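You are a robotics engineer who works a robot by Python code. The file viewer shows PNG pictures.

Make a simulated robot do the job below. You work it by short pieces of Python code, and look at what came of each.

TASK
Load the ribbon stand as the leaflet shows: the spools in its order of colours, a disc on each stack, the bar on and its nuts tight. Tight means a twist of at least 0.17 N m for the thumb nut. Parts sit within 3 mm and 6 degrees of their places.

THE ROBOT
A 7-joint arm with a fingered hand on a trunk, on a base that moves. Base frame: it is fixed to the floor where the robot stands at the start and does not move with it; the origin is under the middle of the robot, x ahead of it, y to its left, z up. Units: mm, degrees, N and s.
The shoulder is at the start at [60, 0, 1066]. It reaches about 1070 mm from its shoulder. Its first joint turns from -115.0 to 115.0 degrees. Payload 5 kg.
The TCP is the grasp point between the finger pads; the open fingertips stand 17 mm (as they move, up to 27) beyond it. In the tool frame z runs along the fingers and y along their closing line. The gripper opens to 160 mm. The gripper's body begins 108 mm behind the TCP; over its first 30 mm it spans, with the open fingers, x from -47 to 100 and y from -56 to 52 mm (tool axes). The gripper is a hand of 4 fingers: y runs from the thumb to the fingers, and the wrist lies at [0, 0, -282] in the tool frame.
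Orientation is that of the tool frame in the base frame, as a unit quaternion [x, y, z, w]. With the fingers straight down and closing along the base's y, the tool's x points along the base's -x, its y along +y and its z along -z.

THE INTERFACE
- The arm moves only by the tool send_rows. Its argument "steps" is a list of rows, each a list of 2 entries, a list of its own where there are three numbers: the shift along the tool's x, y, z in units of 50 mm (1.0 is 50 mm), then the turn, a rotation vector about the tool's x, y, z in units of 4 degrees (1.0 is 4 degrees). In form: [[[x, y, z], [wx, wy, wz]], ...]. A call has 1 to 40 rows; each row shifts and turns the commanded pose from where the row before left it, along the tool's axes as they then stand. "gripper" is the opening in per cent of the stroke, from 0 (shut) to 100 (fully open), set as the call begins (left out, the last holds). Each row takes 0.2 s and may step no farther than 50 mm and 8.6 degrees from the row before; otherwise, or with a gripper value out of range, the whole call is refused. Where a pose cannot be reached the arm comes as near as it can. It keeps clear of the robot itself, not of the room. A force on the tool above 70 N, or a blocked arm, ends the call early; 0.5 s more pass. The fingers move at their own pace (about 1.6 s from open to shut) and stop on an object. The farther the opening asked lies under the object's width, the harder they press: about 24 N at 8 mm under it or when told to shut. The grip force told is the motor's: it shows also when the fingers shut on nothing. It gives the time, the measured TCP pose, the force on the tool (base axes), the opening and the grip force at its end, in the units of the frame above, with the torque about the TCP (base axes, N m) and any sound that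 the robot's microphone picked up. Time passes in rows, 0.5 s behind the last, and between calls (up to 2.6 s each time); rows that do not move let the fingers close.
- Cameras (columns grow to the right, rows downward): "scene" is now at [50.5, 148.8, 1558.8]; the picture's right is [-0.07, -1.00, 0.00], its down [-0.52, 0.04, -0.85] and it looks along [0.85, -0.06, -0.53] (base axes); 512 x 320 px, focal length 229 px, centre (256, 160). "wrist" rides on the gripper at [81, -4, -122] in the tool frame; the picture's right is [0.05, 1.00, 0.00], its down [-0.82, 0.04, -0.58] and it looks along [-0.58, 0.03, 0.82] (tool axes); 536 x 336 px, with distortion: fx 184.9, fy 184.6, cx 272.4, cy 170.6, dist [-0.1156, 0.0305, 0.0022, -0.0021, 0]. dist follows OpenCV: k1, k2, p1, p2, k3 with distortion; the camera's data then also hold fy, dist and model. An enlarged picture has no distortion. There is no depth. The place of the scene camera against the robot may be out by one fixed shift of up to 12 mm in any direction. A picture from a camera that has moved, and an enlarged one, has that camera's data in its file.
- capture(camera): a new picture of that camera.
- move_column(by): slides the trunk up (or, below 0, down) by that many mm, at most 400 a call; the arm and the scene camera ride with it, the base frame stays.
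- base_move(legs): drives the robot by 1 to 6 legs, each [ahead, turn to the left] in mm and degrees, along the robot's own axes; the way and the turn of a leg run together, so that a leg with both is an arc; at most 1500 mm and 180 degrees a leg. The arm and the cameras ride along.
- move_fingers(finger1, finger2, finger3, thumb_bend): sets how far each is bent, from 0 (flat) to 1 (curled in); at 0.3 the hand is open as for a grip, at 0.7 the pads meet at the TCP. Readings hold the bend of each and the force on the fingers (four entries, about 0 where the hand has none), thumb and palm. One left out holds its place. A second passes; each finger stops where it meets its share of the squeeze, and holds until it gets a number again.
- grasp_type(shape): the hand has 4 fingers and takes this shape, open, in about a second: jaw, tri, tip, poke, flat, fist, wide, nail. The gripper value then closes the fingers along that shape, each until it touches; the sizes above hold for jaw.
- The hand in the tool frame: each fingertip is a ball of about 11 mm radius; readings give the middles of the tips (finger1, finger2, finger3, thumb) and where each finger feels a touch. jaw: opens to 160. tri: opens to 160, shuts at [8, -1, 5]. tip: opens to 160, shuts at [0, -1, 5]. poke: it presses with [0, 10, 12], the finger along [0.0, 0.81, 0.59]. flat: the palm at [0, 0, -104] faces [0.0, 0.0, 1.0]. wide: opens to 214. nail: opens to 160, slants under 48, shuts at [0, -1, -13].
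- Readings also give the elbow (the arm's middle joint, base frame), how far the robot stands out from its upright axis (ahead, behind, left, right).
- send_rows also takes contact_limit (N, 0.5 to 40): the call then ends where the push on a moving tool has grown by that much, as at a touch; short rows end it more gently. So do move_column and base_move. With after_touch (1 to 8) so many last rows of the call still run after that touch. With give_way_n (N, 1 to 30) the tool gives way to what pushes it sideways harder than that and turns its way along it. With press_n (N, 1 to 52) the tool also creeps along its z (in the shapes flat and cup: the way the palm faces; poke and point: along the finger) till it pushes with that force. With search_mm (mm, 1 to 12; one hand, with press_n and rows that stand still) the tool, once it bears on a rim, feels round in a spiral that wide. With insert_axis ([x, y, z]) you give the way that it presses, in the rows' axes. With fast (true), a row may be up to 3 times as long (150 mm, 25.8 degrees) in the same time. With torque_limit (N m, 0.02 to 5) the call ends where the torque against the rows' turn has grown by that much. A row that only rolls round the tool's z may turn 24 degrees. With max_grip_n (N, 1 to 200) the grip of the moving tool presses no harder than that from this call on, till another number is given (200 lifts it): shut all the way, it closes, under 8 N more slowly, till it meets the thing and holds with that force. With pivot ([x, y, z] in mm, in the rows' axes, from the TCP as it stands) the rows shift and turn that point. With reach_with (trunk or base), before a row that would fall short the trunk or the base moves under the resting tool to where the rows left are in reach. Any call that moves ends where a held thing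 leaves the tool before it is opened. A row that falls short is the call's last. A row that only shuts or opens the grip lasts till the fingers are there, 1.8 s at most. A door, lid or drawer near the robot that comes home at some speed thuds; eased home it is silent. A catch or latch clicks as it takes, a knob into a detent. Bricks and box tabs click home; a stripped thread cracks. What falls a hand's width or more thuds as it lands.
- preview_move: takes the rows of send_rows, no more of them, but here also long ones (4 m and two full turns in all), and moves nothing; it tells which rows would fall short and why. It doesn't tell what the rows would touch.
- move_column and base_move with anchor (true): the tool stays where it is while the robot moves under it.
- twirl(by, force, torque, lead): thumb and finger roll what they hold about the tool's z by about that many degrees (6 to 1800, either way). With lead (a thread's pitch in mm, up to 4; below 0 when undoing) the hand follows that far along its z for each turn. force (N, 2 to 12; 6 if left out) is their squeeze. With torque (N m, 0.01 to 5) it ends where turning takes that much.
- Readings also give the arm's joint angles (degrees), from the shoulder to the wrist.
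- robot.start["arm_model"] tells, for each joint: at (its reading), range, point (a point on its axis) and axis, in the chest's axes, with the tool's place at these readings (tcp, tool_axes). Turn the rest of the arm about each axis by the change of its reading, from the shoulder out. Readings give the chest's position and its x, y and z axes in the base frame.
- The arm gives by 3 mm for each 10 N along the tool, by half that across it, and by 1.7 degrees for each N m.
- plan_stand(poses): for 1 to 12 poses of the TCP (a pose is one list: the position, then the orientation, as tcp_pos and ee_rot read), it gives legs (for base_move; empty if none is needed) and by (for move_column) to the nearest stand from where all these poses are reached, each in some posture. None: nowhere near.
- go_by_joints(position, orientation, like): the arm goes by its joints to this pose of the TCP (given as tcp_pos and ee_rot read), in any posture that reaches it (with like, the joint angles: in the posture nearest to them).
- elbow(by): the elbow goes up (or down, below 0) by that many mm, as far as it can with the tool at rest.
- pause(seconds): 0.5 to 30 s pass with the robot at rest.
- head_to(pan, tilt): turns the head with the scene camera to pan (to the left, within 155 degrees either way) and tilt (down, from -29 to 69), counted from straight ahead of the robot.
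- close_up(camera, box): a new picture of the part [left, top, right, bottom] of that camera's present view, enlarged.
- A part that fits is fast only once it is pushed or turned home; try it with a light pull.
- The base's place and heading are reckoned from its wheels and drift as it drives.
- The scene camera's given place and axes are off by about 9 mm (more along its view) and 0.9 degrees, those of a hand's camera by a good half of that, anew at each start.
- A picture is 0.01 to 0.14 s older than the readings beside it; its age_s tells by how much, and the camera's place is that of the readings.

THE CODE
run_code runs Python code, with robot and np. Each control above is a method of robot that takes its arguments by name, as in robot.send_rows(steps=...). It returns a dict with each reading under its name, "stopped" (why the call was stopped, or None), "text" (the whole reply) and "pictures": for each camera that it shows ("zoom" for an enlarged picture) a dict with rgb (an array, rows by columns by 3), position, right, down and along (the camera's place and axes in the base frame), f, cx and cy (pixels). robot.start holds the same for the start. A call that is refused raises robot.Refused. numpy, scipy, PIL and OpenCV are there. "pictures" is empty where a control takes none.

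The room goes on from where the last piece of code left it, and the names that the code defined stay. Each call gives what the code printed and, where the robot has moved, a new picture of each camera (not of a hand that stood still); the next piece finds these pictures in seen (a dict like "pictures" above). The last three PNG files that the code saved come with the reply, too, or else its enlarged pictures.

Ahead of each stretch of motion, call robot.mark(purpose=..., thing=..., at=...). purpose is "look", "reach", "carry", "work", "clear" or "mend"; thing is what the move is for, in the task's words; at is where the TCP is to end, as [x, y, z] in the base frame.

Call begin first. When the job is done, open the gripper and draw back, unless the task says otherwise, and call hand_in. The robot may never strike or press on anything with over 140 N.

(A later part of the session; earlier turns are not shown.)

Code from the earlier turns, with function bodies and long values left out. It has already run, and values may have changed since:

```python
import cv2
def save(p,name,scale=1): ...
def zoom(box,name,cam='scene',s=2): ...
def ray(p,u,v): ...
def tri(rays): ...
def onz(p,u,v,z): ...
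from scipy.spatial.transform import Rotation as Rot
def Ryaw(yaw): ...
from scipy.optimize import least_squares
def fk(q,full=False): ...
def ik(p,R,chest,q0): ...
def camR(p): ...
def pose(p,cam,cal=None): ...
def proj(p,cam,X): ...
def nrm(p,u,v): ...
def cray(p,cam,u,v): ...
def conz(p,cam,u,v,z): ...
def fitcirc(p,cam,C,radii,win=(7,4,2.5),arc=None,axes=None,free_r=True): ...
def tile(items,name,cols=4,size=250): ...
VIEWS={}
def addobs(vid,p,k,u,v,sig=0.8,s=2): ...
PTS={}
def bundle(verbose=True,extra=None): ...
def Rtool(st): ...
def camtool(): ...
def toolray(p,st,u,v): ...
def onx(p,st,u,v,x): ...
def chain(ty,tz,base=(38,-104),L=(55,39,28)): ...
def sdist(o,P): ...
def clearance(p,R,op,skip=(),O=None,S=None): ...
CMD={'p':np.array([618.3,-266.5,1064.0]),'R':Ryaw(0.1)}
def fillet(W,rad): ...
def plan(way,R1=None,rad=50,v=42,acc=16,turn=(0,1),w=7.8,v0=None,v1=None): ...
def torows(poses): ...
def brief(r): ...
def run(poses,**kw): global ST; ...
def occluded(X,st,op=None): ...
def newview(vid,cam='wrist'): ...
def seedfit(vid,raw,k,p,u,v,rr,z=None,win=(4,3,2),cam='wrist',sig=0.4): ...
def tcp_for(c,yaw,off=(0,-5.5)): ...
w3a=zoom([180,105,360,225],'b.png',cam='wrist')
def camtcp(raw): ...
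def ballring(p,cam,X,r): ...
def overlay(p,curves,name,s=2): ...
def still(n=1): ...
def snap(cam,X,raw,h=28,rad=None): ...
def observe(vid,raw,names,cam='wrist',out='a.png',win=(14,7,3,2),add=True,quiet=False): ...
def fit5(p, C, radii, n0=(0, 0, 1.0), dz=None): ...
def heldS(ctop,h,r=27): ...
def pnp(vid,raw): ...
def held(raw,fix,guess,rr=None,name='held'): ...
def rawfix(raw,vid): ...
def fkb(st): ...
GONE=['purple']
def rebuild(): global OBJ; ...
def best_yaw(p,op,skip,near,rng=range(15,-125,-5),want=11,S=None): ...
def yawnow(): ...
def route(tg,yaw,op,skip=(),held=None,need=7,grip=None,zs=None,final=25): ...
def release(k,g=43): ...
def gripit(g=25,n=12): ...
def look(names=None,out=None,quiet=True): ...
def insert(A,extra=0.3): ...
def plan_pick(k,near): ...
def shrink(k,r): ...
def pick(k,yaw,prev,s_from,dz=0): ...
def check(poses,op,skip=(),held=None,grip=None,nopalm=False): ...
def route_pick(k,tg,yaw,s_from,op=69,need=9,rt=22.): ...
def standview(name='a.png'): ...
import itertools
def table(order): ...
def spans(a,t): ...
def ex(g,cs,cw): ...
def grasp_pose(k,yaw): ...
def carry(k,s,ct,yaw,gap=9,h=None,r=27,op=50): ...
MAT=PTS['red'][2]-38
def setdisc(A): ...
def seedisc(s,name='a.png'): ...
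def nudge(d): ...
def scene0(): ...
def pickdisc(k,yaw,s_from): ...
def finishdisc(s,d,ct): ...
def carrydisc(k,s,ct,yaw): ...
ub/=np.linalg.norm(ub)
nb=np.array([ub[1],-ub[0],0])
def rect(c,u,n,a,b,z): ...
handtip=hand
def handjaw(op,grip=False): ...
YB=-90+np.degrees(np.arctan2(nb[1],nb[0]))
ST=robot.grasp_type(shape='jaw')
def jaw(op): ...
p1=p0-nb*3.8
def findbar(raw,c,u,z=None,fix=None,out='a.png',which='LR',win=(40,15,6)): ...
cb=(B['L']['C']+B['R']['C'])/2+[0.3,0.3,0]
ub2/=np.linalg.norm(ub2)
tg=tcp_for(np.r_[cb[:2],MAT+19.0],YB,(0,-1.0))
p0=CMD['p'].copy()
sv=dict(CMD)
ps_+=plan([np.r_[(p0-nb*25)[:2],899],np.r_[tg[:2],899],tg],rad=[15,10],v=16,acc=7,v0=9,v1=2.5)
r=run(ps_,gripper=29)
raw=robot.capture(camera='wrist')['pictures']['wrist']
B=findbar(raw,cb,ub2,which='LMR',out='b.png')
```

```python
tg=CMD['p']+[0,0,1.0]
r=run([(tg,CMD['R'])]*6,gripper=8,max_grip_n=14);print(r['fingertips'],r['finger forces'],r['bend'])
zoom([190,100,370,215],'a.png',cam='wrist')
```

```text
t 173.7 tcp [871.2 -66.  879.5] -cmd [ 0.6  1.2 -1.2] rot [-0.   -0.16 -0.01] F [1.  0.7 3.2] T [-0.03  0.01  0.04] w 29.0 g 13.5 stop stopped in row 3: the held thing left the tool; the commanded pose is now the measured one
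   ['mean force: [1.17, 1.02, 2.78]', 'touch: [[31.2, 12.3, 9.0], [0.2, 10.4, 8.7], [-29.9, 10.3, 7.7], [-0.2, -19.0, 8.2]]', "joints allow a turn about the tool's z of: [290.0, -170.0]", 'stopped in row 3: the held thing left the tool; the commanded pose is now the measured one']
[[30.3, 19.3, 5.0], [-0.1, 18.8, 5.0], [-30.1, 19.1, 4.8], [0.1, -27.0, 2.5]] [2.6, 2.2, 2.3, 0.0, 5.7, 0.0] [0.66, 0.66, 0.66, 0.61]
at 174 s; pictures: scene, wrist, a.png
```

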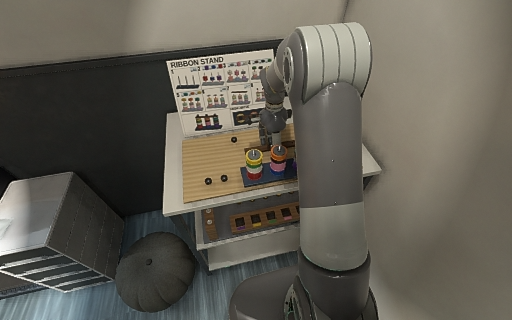

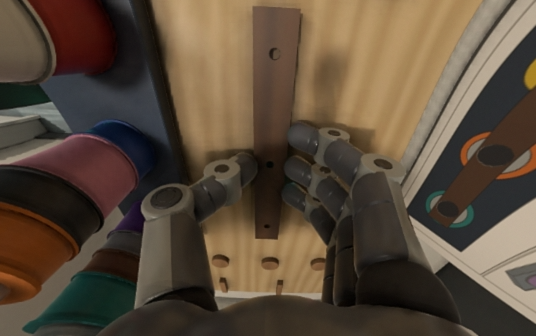

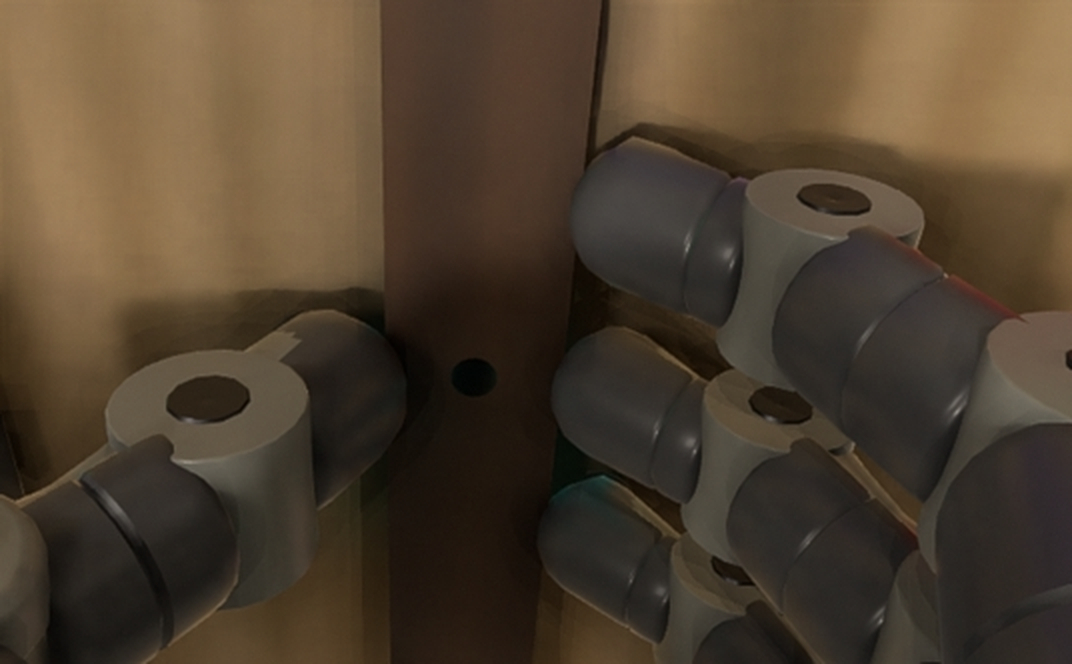

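```python
raw=robot.capture(camera='wrist')['pictures']['wrist'];pc,Rc_=camtcp(raw);print(pc,fkb(ST)[0],ST['tcp_pos'],np.degrees((Rc_*CMD['R'].inv()).as_rotvec()))
Rm=Rot.concatenate([Rc_,Rot.from_quat(ST['ee_rot'])]).mean()
CMD['p']=(pc+np.array(ST['tcp_pos']))/2;CMD['R']=Rm
def barpose(raw,guess,fix=None,out='b.png',which='LMR'):
    # guess: middle hole on the top face, tool frame
    p_,R_=camtcp(raw);fx=np.zeros(6) if fix is None else fix
    c=p_+fx[:3]+R_.apply(guess);u=R_.apply([1,0,0]);rays={};items=[]
    for s,sg in (('L',85),('M',0),('R',-85)):
        if s not in which: continue
        G=c+u*sg;p=snap('wrist',G-fx[:3],raw);p['fix']=fx;best=None
        for dx,dy in itertools.product((-3,0,3),(-3,0,3)):
            ft=fitcirc(p,'wrist',G+[dx,dy,0],[3.6],win=(16,8),free_r=False);ft=fitcirc(p,'wrist',ft['C'],[3.6],win=(4,2))
            sc=ft['inl']-abs(ft['r'][0]-3.6)*0.5
            if best is None or sc>best[0]: best=(sc,ft)
            if sc>0.9: break
        ft=best[1];items.append((p,ft,s))
        if ft['inl']>0.55: rays[s]=(cray(p,'wrist',*ft['uv']),sg,ft['r'][0],ft['C'],ft['inl'])
    if out: tile(items,out,cols=3,size=250)
    def f(x):
        uu=u+[x[3],0,x[4]];uu/=np.linalg.norm(uu);res=[]
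        for s,((o,d),sg,r,C0,inl) in rays.items():
            X=c+x[:3]+uu*sg;q=X-o;res+=list((q-d*(q@d))/0.04);res.append((r*np.linalg.norm(q)/np.linalg.norm(C0-o)-3.62)/0.05)
        return np.r_[res,x[4]/0.02,1e-3*x[:4]]
    s=least_squares(f,np.zeros(5));x=s.x;uu=u+[x[3],0,x[4]];uu/=np.linalg.norm(uu);M=c+x[:3]
    ct=R_.inv().apply(M-fx[:3]-p_)
    print('holes',{k:round(v[4],2) for k,v in rays.items()},'M',M,'in tool',ct,'yaw',round(np.degrees(np.arctan2(-uu[0],uu[1])),2),'pitch',round(np.degrees(np.arcsin(uu[2])),2),'cost',round(s.cost,1))
    return M,uu,ct
M,uu,ctb=barpose(raw,[0.5,-3.5,8.5])
robot.mark(purpose='carry',thing='bar',at=[749.,-50.5,1003.])
r=run([(CMD['p']+[0,0,z],Ryaw(YB)) for z in (3,8,13)]);print(r['fingertips'],r['finger forces'])
raw=robot.capture(camera='wrist')['pictures']['wrist'];M,uu,ctb=barpose(raw,ctb);zoom([190,100,370,215],'a.png',cam='wrist')
```

```text
[873.12 -66.93 878.65] [872.76 -66.97 879.95] [871.2, -66.0, 879.5] [-0.03 -0.16  0.14]
holes {'L': 0.88, 'M': 1.0, 'R': 1.0} M [869.2  -66.18 871.35] in tool [ 0.67 -3.96  7.29] yaw -1.23 pitch 0.11 cost 10.0
t 175.0 tcp [871.6 -67.  890.7] -cmd [-0.6 -0.5 -1.4] rot [-0.08 -0.08 -0.01] F [-1.   0.7 -1.2] T [ 0.   -0.01 -0.05] w 16.3 g 10.7 stop stopped in row 3: the held thing left the tool; the commanded pose is now the measured one
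   ["joints allow a turn about the tool's z of: [300.0, -170.0]", 'stopped in row 3: the held thing left the tool; the commanded pose is now the measured one']
[[29.4, 15.5, 5.2], [0.3, 16.0, 6.2], [-29.7, 16.3, 6.5], [-0.1, -22.7, 3.5]] [0.1, 0.1, 0.1, 0.0, 0.0, 0.0]
holes {'L': 0.89, 'M': 0.86} M [864.4  -66.98 871.07] in tool [-0.63 -7.15 19.08] yaw -1.42 pitch 1.02 cost 1.1
at 175 s; pictures: scene, wrist, b.png, a.png
```

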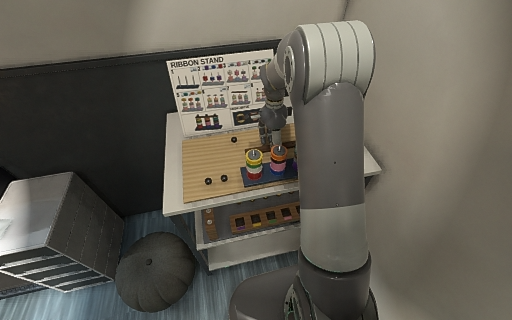

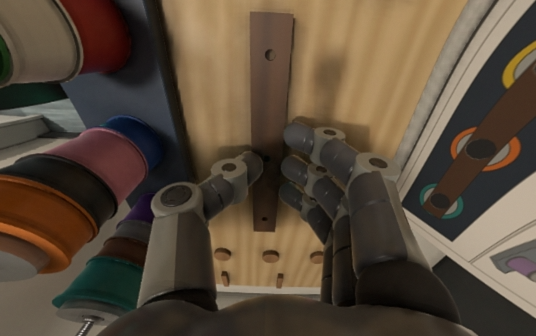

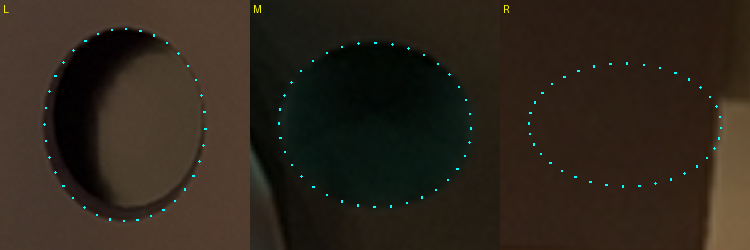

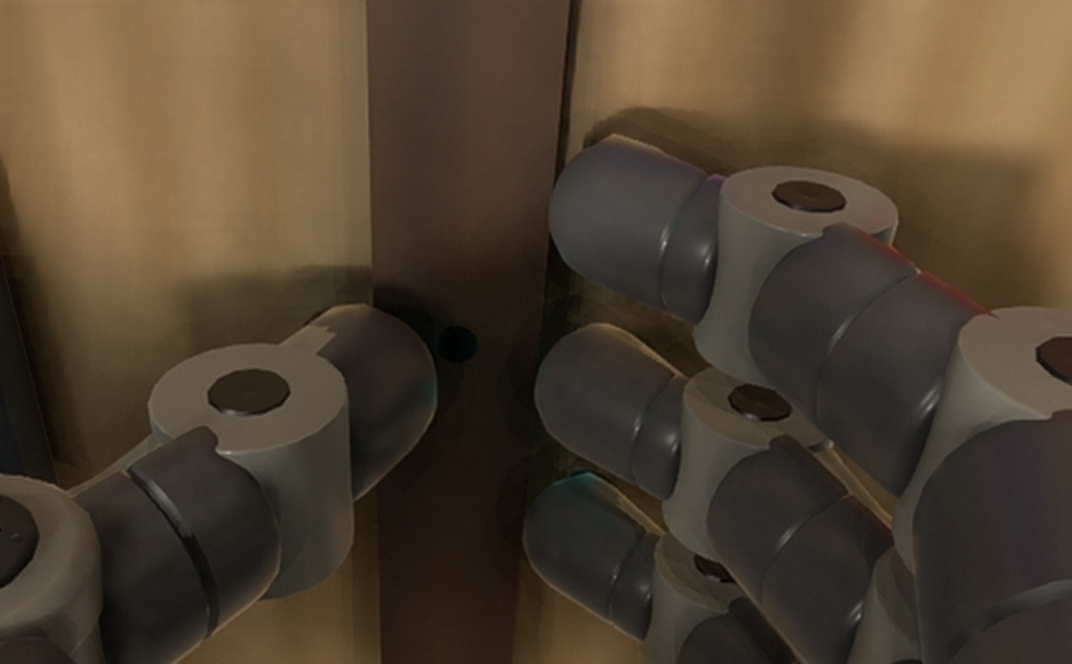

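```python
pc,Rc_=camtcp(raw);CMD['p']=(pc+np.array(ST['tcp_pos']))/2;CMD['R']=Rot.concatenate([Rc_,Rot.from_quat(ST['ee_rot'])]).mean();print(CMD['p'])
BARM=np.r_[M[:2],MAT+10];BARU=uu.copy()
tg=np.array([893.,-67.3,908.])
print(clearance(tg,Ryaw(YB).as_matrix(),160,S=handtip(160)))
robot.mark(purpose='mend',thing='bar',at=[float(x) for x in tg])
r=run(plan([np.r_[CMD['p'][:2],908],tg],YB,rad=12,v=16,acc=10))
ST=robot.grasp_type(shape='nail');print(ST['fingertips'],ST['gripper_width'])
r=run(still(1),gripper=26);print(r['fingertips'],r['bend'])
raw=robot.capture(camera='wrist')['pictures']['wrist'];wn=zoom([120,100,420,260],'a.png',cam='wrist');sn=zoom([240,105,310,160],'b.png')
```

```text
[871.56 -66.76 890.43]
(np.float64(16.8), 'stackM')
t 176.3 tcp [893.  -67.1 908.2] -cmd [0.  0.2 0.2] rot [-0.08 -0.08 -0.01] F [-0.1 -0.4 -0.1] T [-0.01  0.05 -0.03] w 13.6 g 0.1 stop None
   ["joints allow a turn about the tool's z of: [290.0, -170.0]"]
[[30.3, 117.9, -9.1], [-0.5, 88.8, 6.6], [-30.2, 120.2, -10.4], [-0.5, -86.7, 6.2]] 159.5
t 180.5 tcp [893.2 -67.1 908.3] -cmd [0.2 0.2 0.3] rot [-0.08 -0.08  0.15] F [0.4 0.3 0.1] T [-0.01  0.01  0.03] w 40.2 g 0.1 stop None
   ['mean force: [0.08, 0.06, 0.03]', "joints allow a turn about the tool's z of: [290.0, -170.0]"]
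[[30.3, 119.6, -10.4], [1.1, 31.5, -11.0], [-30.2, 122.1, -13.8], [-0.5, -33.7, -14.2]] [0.05, 0.64, 0.03, 0.5]
at 181 s; pictures: scene, wrist, a.png, b.png
```

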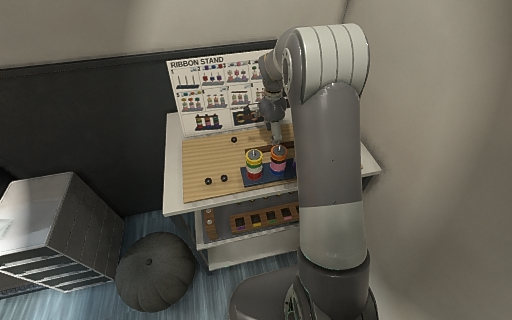

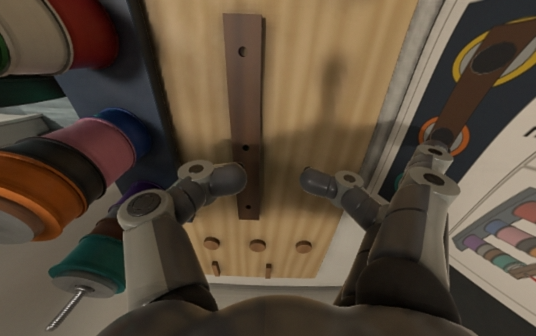

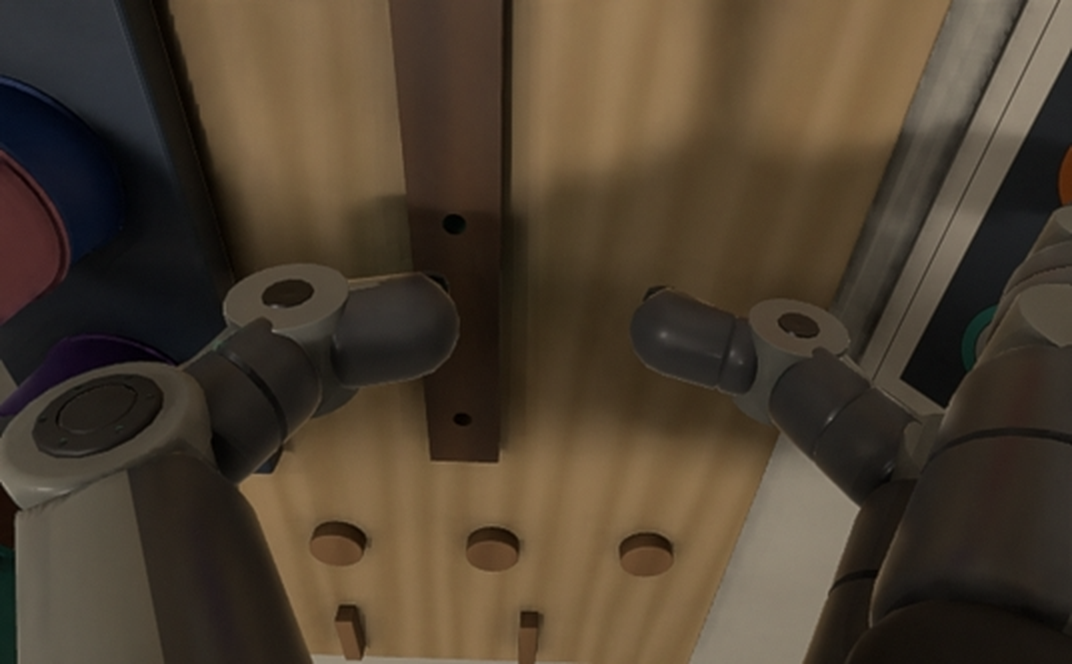

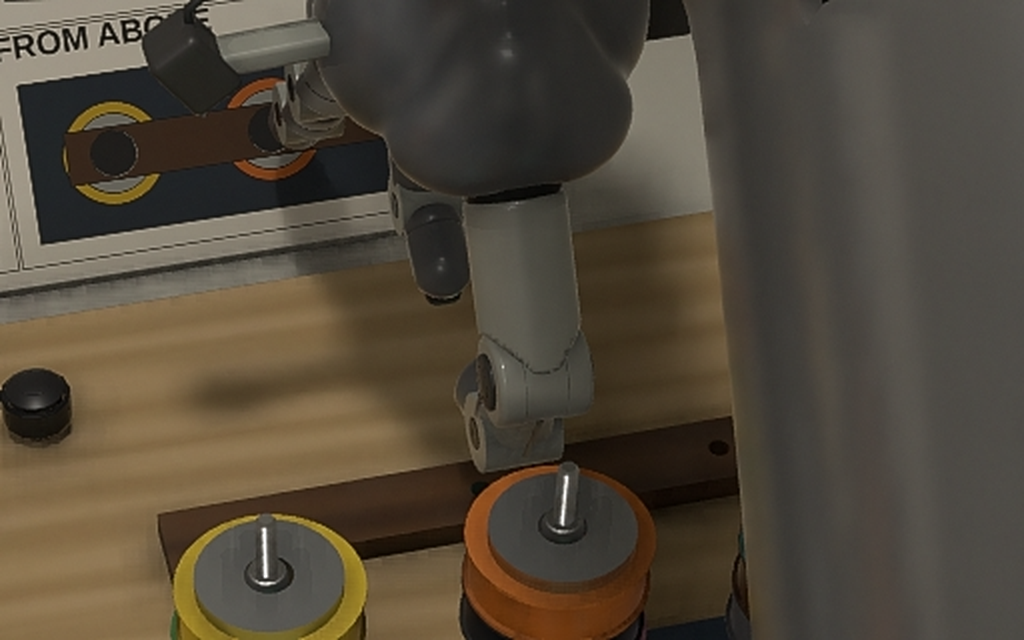

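```python
print('th dip',onx(wn,ST,287,293,12.5),'th pip',onx(wn,ST,98,414,15),'rim',onx(wn,ST,2,465,15),onx(wn,ST,208,400,15),'f2 dip',onx(wn,ST,798,325,12.5),'nails',onx(wn,ST,446,285,4),onx(wn,ST,646,292,4))
print('check on earlier picture',onx(w3a,VIEWS['W3']['st'],165,347,12.5))
p_,R_=camtcp(raw);M,uu,ctb=barpose(raw,R_.inv().apply(BARM-p_));print(p_)
tips=[p_+R_.apply(t) for t in ST['fingertips']]
overlay(wn,[ballring(wn,'wrist',t,11) for t in tips],'a.png')
```

```text
th dip [ 12.5  -55.24 -20.72] th pip [ 15.   -70.85 -59.32] rim [ 15.   -78.22 -69.77] [ 15.   -55.38 -55.32] f2 dip [ 12.5   53.5  -24.35] nails [  4.   -24.29  -2.58] [ 4.   25.4  -1.83]
check on earlier picture [ 12.5  -53.6  -17.77]
holes {'L': 0.82, 'M': 1.0, 'R': 1.0} M [865.63 -67.32 870.73] in tool [  0.27 -28.65  36.68] yaw -1.25 pitch -0.0 cost 1.8
[894.22 -68.09 907.45]
at 181 s; pictures: b.png, a.png
```

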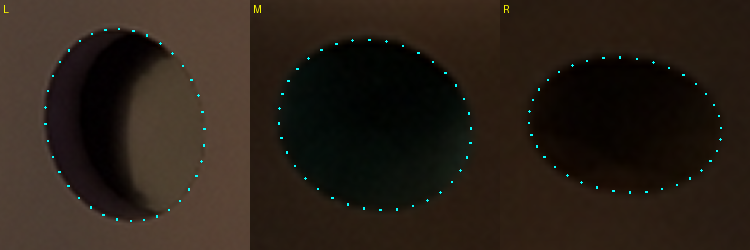

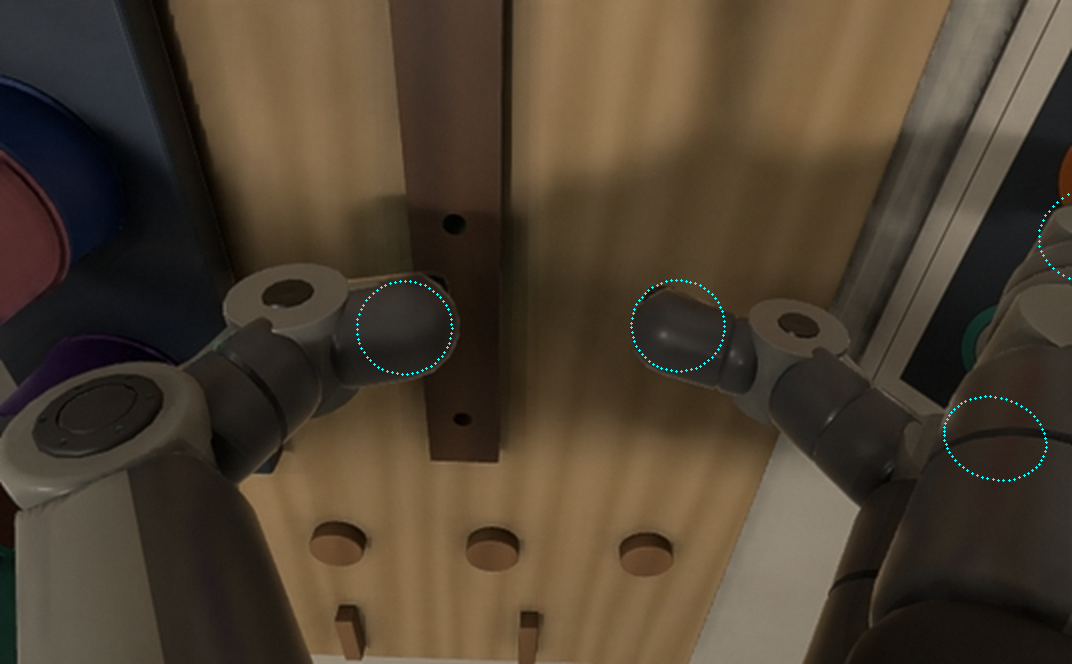

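```python
BARM=np.r_[M[:2],MAT+10];BARU=uu.copy()
RB=Ryaw(YB)*Rot.from_euler('x',-2.3,degrees=True)
tg=np.r_[(BARM+nb*1.9)[:2]+[0,-0.2],866.];print(tg)
robot.mark(purpose='reach',thing='bar',at=[float(tg[0]),float(tg[1]),861.])
r=run(plan([np.r_[tg[:2]+[1,0],888],tg],RB,rad=12,v=14,acc=8,turn=(0,0.6)));print(r['fingertips'],r['finger forces'])
assert np.linalg.norm(r['wrist_force'])<2.5
r=run(still(3),press_n=3);print(r['fingertips'],r['finger forces'])
zoom([120,100,420,260],'a.png',cam='wrist')
```

```text
[867.53 -67.57 866.  ]
t 182.0 tcp [866.7 -67.7 868. ] -cmd [-0.8 -0.1  2. ] rot [0.02 0.03 0.31] F [ 0.8 -0.9  0. ] T [ 0.01 -0.02 -0.01] w 41.1 g 0.1 stop None
   ["joints allow a turn about the tool's z of: [290.0, -180.0]"]
[[29.9, 118.7, -8.7], [1.1, 31.5, -11.0], [-30.3, 125.3, -15.2], [-0.5, -33.7, -14.2]] [0.1, 0.0, 0.0, 0.0, 0.0, 0.0]
t 183.1 tcp [868.  -66.7 863.6] -cmd [ 0.5  0.9 -2.4] rot [0.02 0.03 0.31] F [0.  0.6 0.5] T [0.03 0.02 0.03] w 41.1 g 0.1 stop None
   ['mean force: [-0.08, 0.18, 0.12]', "joints allow a turn about the tool's z of: [290.0, -180.0]"]
[[29.9, 124.6, -14.9], [1.1, 31.5, -11.0], [-30.3, 125.3, -15.2], [-0.5, -33.7, -14.2]] [0.0, 0.0, 0.0, 0.1, 0.1, 0.0]
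at 183 s; pictures: scene, wrist, a.png
```

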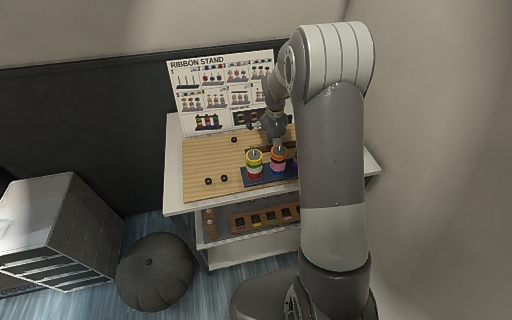

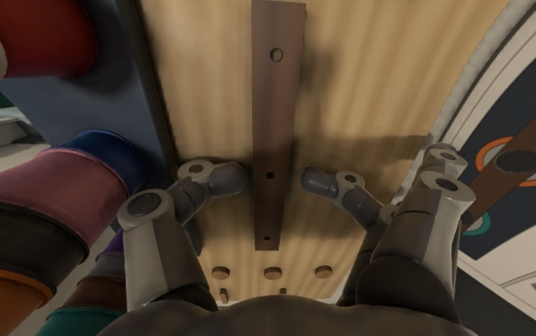

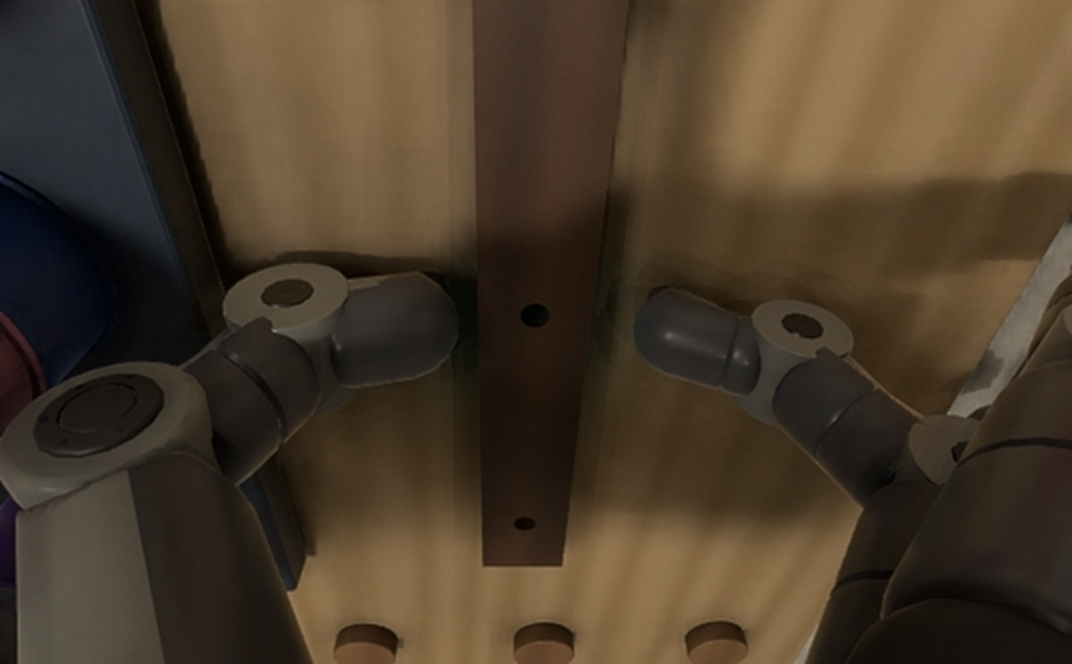

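```python
r=run(still(6),press_n=3);print(r['fingertips'],r['finger forces'])
```

```text
t 184.5 tcp [867.7 -67.7 861.1] -cmd [ 0.2 -0.1 -4.9] rot [-0.06 -0.05  0.15] F [-0.4  0.   3. ] T [0.03 0.09 0.01] w 41.4 g 0.1 stop None
   ['mean force: [-0.44, 0.1, 1.89]', 'touch: [-, -, -, [0.1, -34.1, -1.9]]', "joints allow a turn about the tool's z of: [290.0, -180.0]"]
[[29.9, 124.6, -14.9], [1.1, 31.5, -11.0], [-30.3, 125.3, -15.2], [-0.5, -33.7, -14.2]] [0.1, 0.0, 0.0, 0.0, 2.8, 0.1]
at 185 s; pictures: scene, wrist
```

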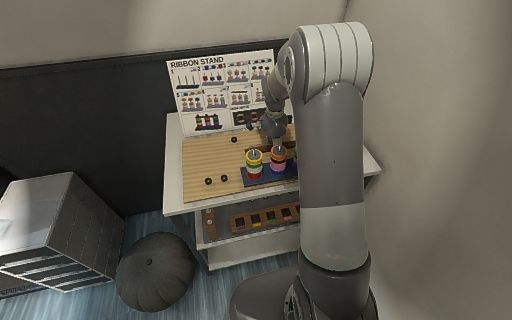

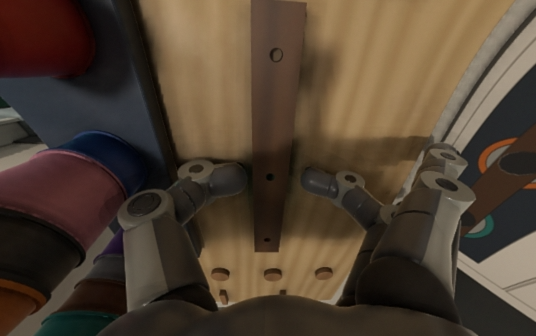

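```python
r=run(still(7),press_n=3,gripper=0,max_grip_n=9);print(r['fingertips'],r['finger forces'],r['bend'])
raw=robot.capture(camera='wrist')['pictures']['wrist'];p_,R_=camtcp(raw);M,uu,ctb=barpose(raw,R_.inv().apply(BARM-p_),out=None);print(p_)
zoom([170,110,380,230],'a.png',cam='wrist')
```

```text
t 187.0 tcp [868.7 -67.6 864. ] -cmd [ 1.2 -0.  -2. ] rot [-0.07 -0.86  0.07] F [ 1.7 -0.1  5.2] T [ 0.04 -0.24 -0.01] w 21.7 g 5.4 stop None
   ['mean force: [0.32, -0.04, 3.64]', 'touch: [[29.5, 108.7, 6.5], [0.0, 12.0, -9.2], [-29.1, 109.7, 6.2], [-0.1, -15.4, -9.2]]', "joints allow a turn about the tool's z of: [290.0, -180.0]"]
[[30.0, 108.9, -3.2], [0.3, 19.5, -12.1], [-30.2, 111.7, -3.3], [0.1, -27.0, -13.9]] [1.3, 5.9, 0.6, 0.0, 4.4, 0.0] [0.16, 0.71, 0.12, 0.53]
holes {'L': 0.96, 'M': 1.0, 'R': 1.0} M [866.84 -66.69 870.9 ] in tool [ 0.25 -2.09 -9.54] yaw -1.15 pitch 0.01 cost 1.0
[869.43 -66.99 861.48]
at 187 s; pictures: scene, wrist, a.png
```

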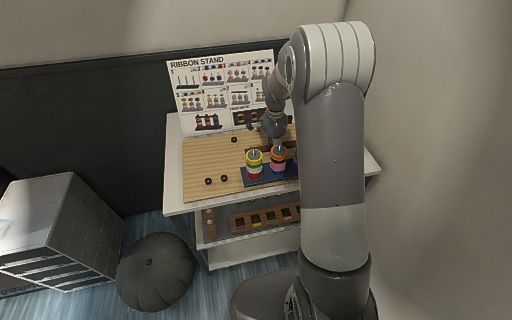

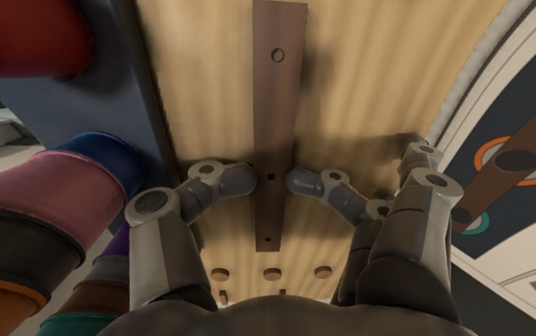

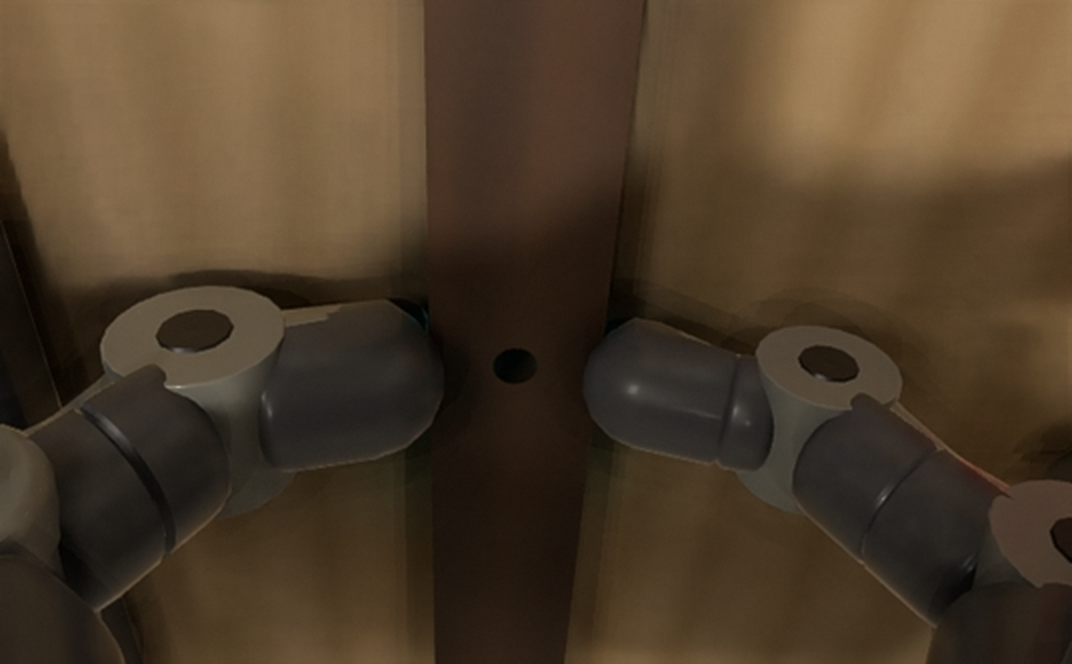

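```python
r=run(still(7),press_n=9);print(r['fingertips'],r['finger forces'],r['bend'])
raw=robot.capture(camera='wrist')['pictures']['wrist'];p_,R_=camtcp(raw);M,uu,ctb=barpose(raw,ctb,out=None);print(p_)
zoom([170,110,380,230],'a.png',cam='wrist')
```

```text
t 188.6 tcp [868.  -67.1 861.3] -cmd [ 0.5  0.5 -4.7] rot [-0.23 -0.7   0.15] F [-1.8 -0.7  9.2] T [ 0.01 -0.29  0.  ] w 22.3 g 5.1 stop None
   ['mean force: [-0.32, -0.03, 7.5]', 'touch: [[30.4, 110.3, 6.2], [-0.1, 12.2, -9.7], [-29.9, 110.3, 6.3], [-0.8, -17.9, -10.6]]', "joints allow a turn about the tool's z of: [290.0, -180.0]"]
[[30.3, 111.0, -3.5], [0.3, 18.8, -12.9], [-29.4, 110.6, -3.4], [0.1, -27.0, -13.9]] [1.8, 6.5, 1.1, 0.0, 6.8, 0.0] [0.12, 0.71, 0.12, 0.53]
holes {'L': 0.96, 'M': 1.0, 'R': 1.0} M [866.63 -66.42 871.59] in tool [  0.33  -2.21 -10.45] yaw -1.27 pitch -0.01 cost 1.4
[869.39 -66.81 861.27]
at 189 s; pictures: scene, wrist, a.png
```

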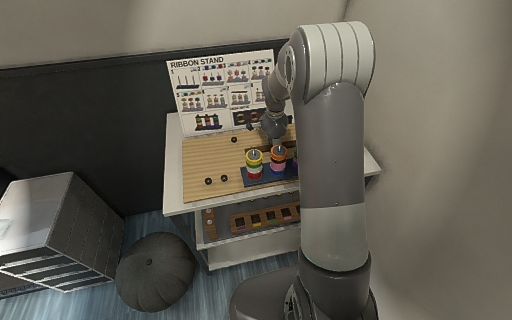

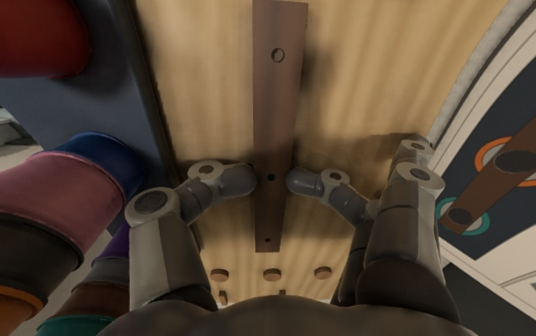

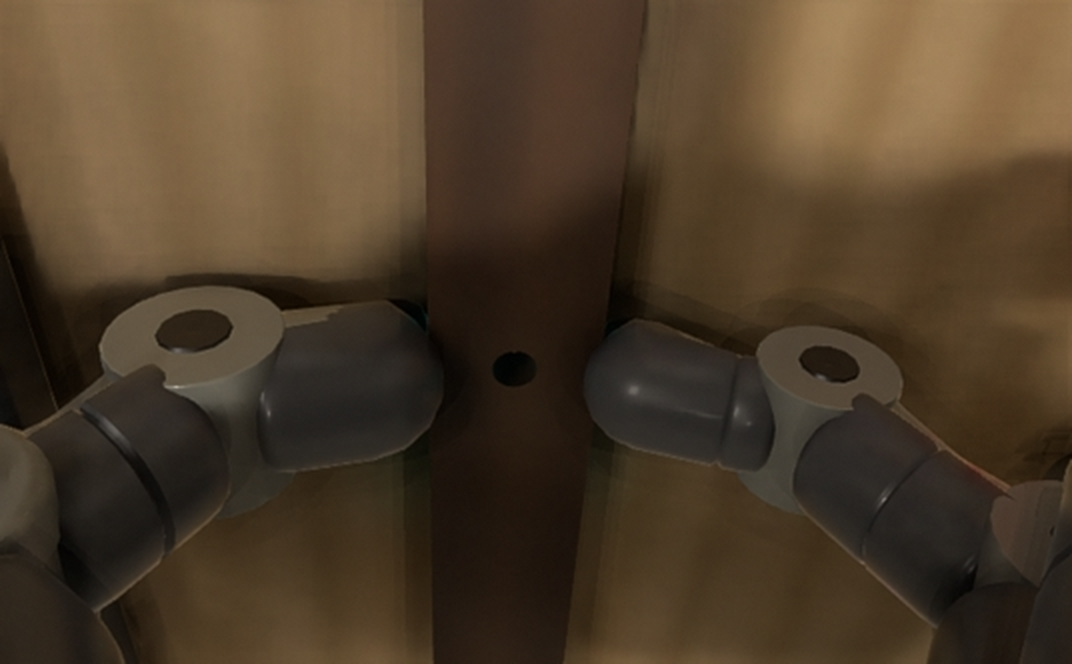

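```python
CMD['p'][2]=859.
robot.mark(purpose='carry',thing='bar',at=[749.,-50.5,984.])
r=run([(CMD['p']+[0,0,z],CMD['R']) for z in (3,7,13,19)]);print(r['fingertips'],r['finger forces'])
raw=robot.capture(camera='wrist')['pictures']['wrist'];M,uu,ctb=barpose(raw,ctb);zoom([170,110,380,230],'a.png',cam='wrist');print(camtcp(raw)[0])
```

```text
t 189.9 tcp [866.8 -68.2 874.9] -cmd [-0.7 -0.6 -3.1] rot [ 0.02 -0.29  0.15] F [-1.   1.5 -0.3] T [ 0.05  0.01 -0.02] w 18.7 g 8.8 stop None
   ['touch: [-, [-0.4, 11.4, -2.3], -, [0.3, -15.7, -2.3]]', "joints allow a turn about the tool's z of: [300.0, -180.0]"]
[[30.3, 109.8, -3.2], [0.0, 19.5, -10.7], [-29.6, 107.1, -1.9], [-0.4, -24.4, -14.1]] [0.0, 6.3, 0.0, 0.1, 6.2, 0.0]
holes {'L': 0.83, 'M': 1.0} M [865.74 -66.56 879.74] in tool [ 1.22 -1.71 -4.52] yaw -1.07 pitch -3.49 cost 11.5
[867.64 -67.81 875.31]
at 190 s; pictures: scene, wrist, b.png, a.png
```

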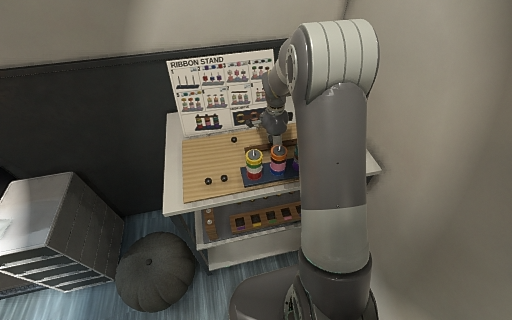

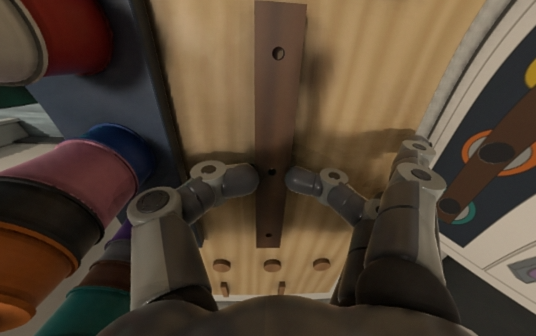

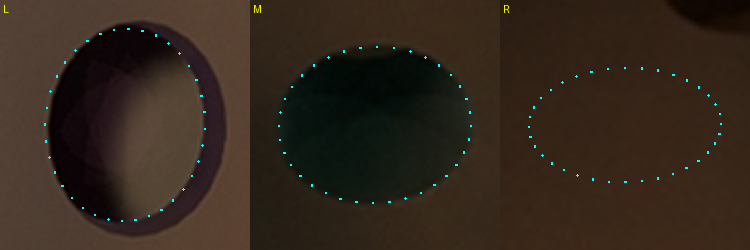

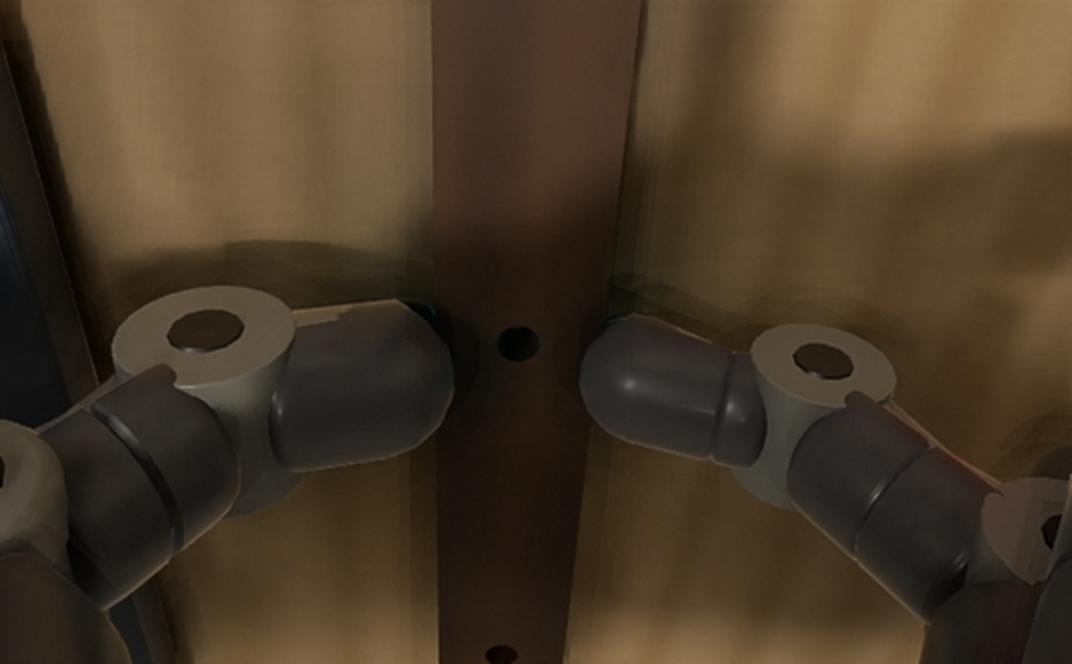

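```python
def barpose(raw,guess,fix=None,out='b.png',which='LMR',pitch=0,yaw=0):
    p_,R_=camtcp(raw);fx=np.zeros(6) if fix is None else fix
    c=p_+fx[:3]+R_.apply(guess);u=R_.apply([1,np.radians(-yaw),np.radians(-pitch)]);u/=np.linalg.norm(u);rays={};items=[]
    nn=np.cross(u,[0,0,1.]);nn/=np.linalg.norm(nn)
    for s,sg in (('L',85),('M',0),('R',-85)):
        if s not in which: continue
        G=c+u*sg;p=snap('wrist',G-fx[:3],raw);p['fix']=fx;best=None
        for dx,dy in [(0,0)]+list(itertools.product((-3,0,3),(-6,-3,0,3,6))):
            ft=fitcirc(p,'wrist',G+[dx,dy,0],[3.6],win=(16,8),free_r=False,axes=(nn,u));ft=fitcirc(p,'wrist',ft['C'],[3.6],win=(4,2),axes=(nn,u))
            sc=ft['inl']-abs(ft['r'][0]-3.6)*0.5
            if best is None or sc>best[0]: best=(sc,ft)
            if sc>0.92: break
        ft=best[1];items.append((p,ft,s))
        if ft['inl']>0.55: rays[s]=(cray(p,'wrist',*ft['uv']),sg,ft['r'][0],ft['C'],ft['inl'])
    if out: tile(items,out,cols=3,size=250)
    def f(x):
        uu=u+[x[3],0,x[4]];uu/=np.linalg.norm(uu);res=[]
        for s,((o,d),sg,r,C0,inl) in rays.items():
            X=c+x[:3]+uu*sg;q=X-o;res+=list((q-d*(q@d))/0.04);res.append((r*np.linalg.norm(q)/np.linalg.norm(C0-o)-3.62)/0.08)
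        return np.r_[res,x[4]/0.05,1e-3*x[:4]]
    s=least_squares(f,np.zeros(5));x=s.x;uu=u+[x[3],0,x[4]];uu/=np.linalg.norm(uu);M=c+x[:3]
    ct=R_.inv().apply(M-fx[:3]-p_)
    print('holes',{k:round(v[4],2) for k,v in rays.items()},'M',M,'in tool',ct,'yaw',round(np.degrees(np.arctan2(-uu[0],uu[1])),2),'pitch',round(np.degrees(np.arcsin(uu[2])),2),'cost',round(s.cost,1))
    return M,uu,ct
barpose(raw,ctb,pitch=-3.5,out=None)
raw=robot.capture(camera='wrist')['pictures']['wrist'];M,uu,ctb=barpose(raw,ctb,pitch=-3.5)
zoom([230,125,320,185],'a.png',cam='scene');zoom([235,145,315,200],'c.png',cam='wrist')
```

```text
holes {'L': 0.97, 'M': 0.96, 'R': 1.0} M [865.74 -66.74 879.51] in tool [ 1.04 -1.73 -4.29] yaw -1.26 pitch -0.22 cost 2.9
holes {'L': 0.97, 'M': 0.97, 'R': 1.0} M [865.74 -66.74 879.51] in tool [ 1.04 -1.73 -4.29] yaw -1.26 pitch -0.22 cost 2.9
at 190 s; pictures: b.png, a.png, c.png
```

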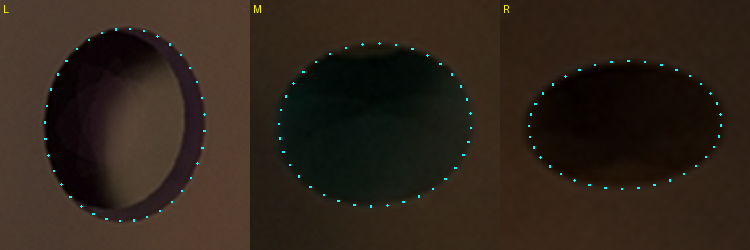

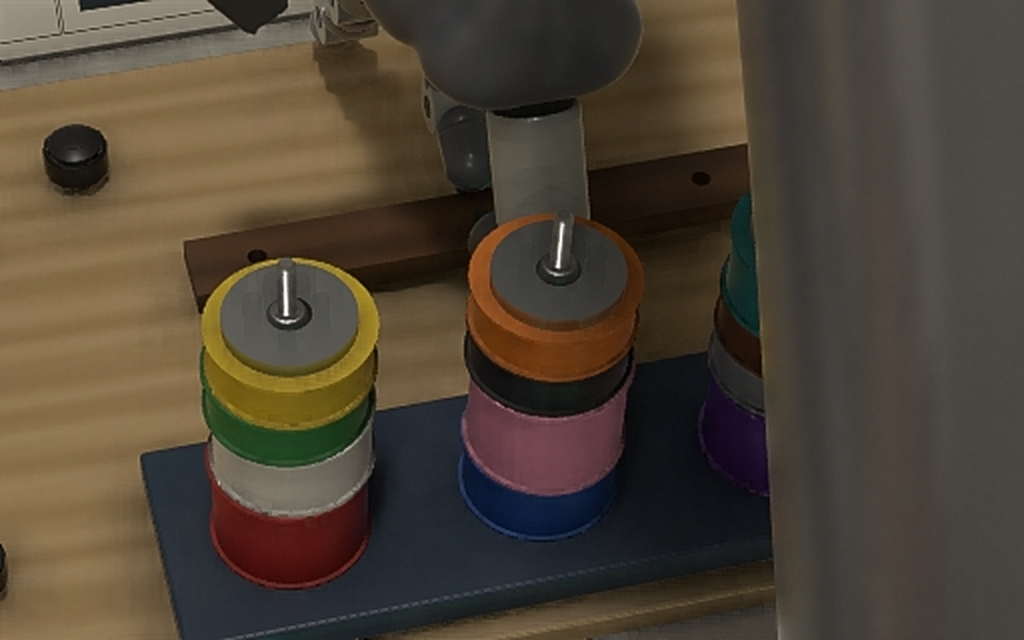

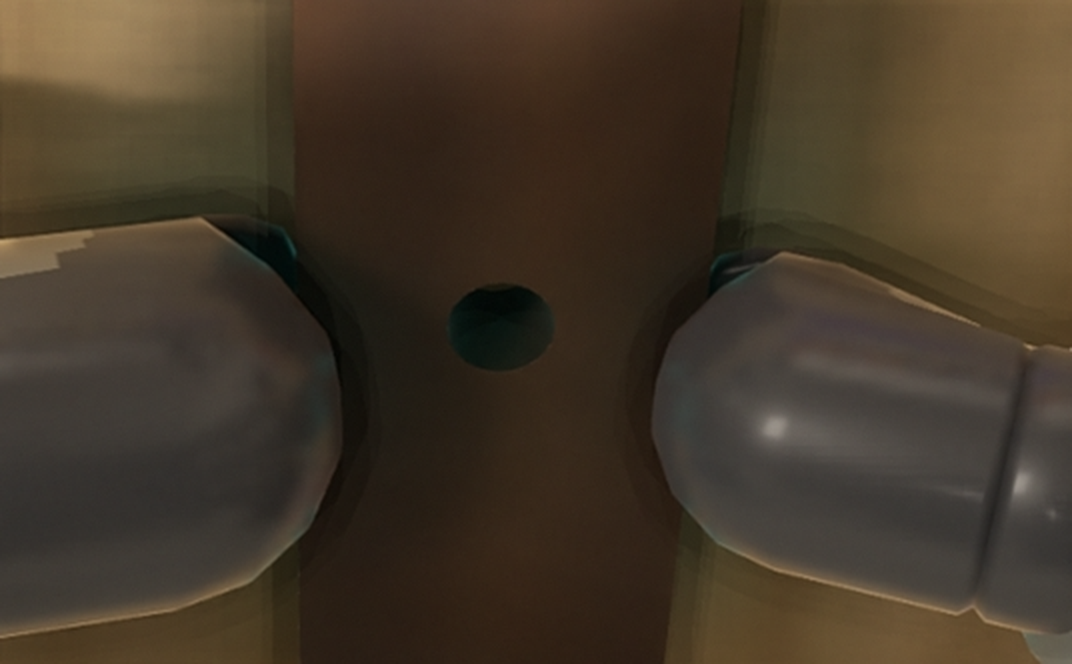

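```python
ST=robot.pause(seconds=1.5);brief(ST);print(ST['finger forces'],ST['fingertips'])
raw=robot.capture(camera='wrist')['pictures']['wrist'];M,uu,ct2=barpose(raw,ctb,out='a.png');print(ct2-ctb);ctb=ct2
```

```text
t 191.4 tcp [868.7 -66.9 877.1] -cmd [ 1.2  0.7 -0.9] rot [ 0.02 -0.29  0.15] F [-0.5  0.4 -0.3] T [0.02 0.   0.  ] w 16.9 g 8.9 stop None
   ['mean force: [0.04, 0.17, -0.33]', 'touch: [-, [0.1, 11.9, -1.4], -, [0.0, -16.1, -2.2]]']
[0.0, 8.2, 0.0, 0.0, 8.0, 0.0] [[29.8, 102.0, 2.4], [0.3, 18.8, -10.3], [-30.0, 103.3, 1.9], [-0.8, -23.3, -13.9]]
holes {'L': 1.0, 'M': 0.97, 'R': 1.0} M [866.36 -66.38 879.49] in tool [ 1.03 -1.5  -3.81] yaw -1.26 pitch -0.24 cost 0.5
[-0.01  0.22  0.47]
at 191 s; pictures: scene, wrist, a.png
```

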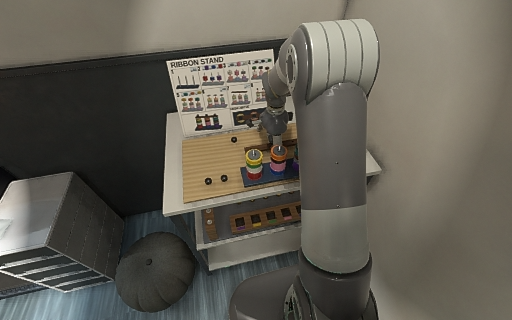

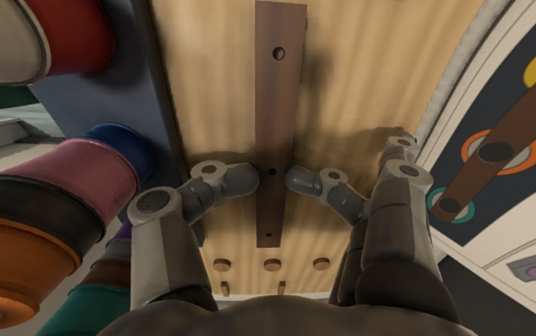

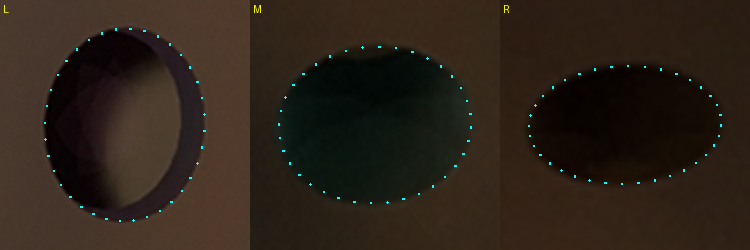

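```python
ST=robot.pause(seconds=1.5);brief(ST);print(ST['finger forces'],ST['fingertips'])
raw=robot.capture(camera='wrist')['pictures']['wrist'];M,uu,ct2=barpose(raw,ctb,out='a.png');print(ct2-ctb);ctb=ct2
print(camtcp(raw)[0],fkb(ST)[0],CMD['p'])
```

```text
t 192.9 tcp [868.7 -66.9 877.1] -cmd [ 1.2  0.7 -0.9] rot [ 0.02 -0.29  0.15] F [-0.3  0.6  0.4] T [ 0.02 -0.01 -0.03] w 16.9 g 8.5 stop None
   ['mean force: [0.12, 0.12, -0.22]', 'touch: [-, [0.3, 11.9, -1.0], -, [-0.5, -16.0, -2.1]]']
[0.0, 8.2, 0.0, 0.0, 8.1, 0.0] [[29.8, 102.0, 2.4], [0.3, 18.8, -10.3], [-30.0, 103.3, 1.9], [-0.8, -23.3, -13.9]]
holes {'L': 0.97, 'M': 0.99, 'R': 1.0} M [866.36 -66.38 879.41] in tool [ 1.03 -1.5  -3.84] yaw -1.26 pitch -0.2 cost 0.7
[ 0.    0.01 -0.02]
[868.   -67.44 875.64] [867.83 -67.57 876.16] [867.53 -67.57 878.  ]
at 193 s; pictures: scene, wrist, a.png
```

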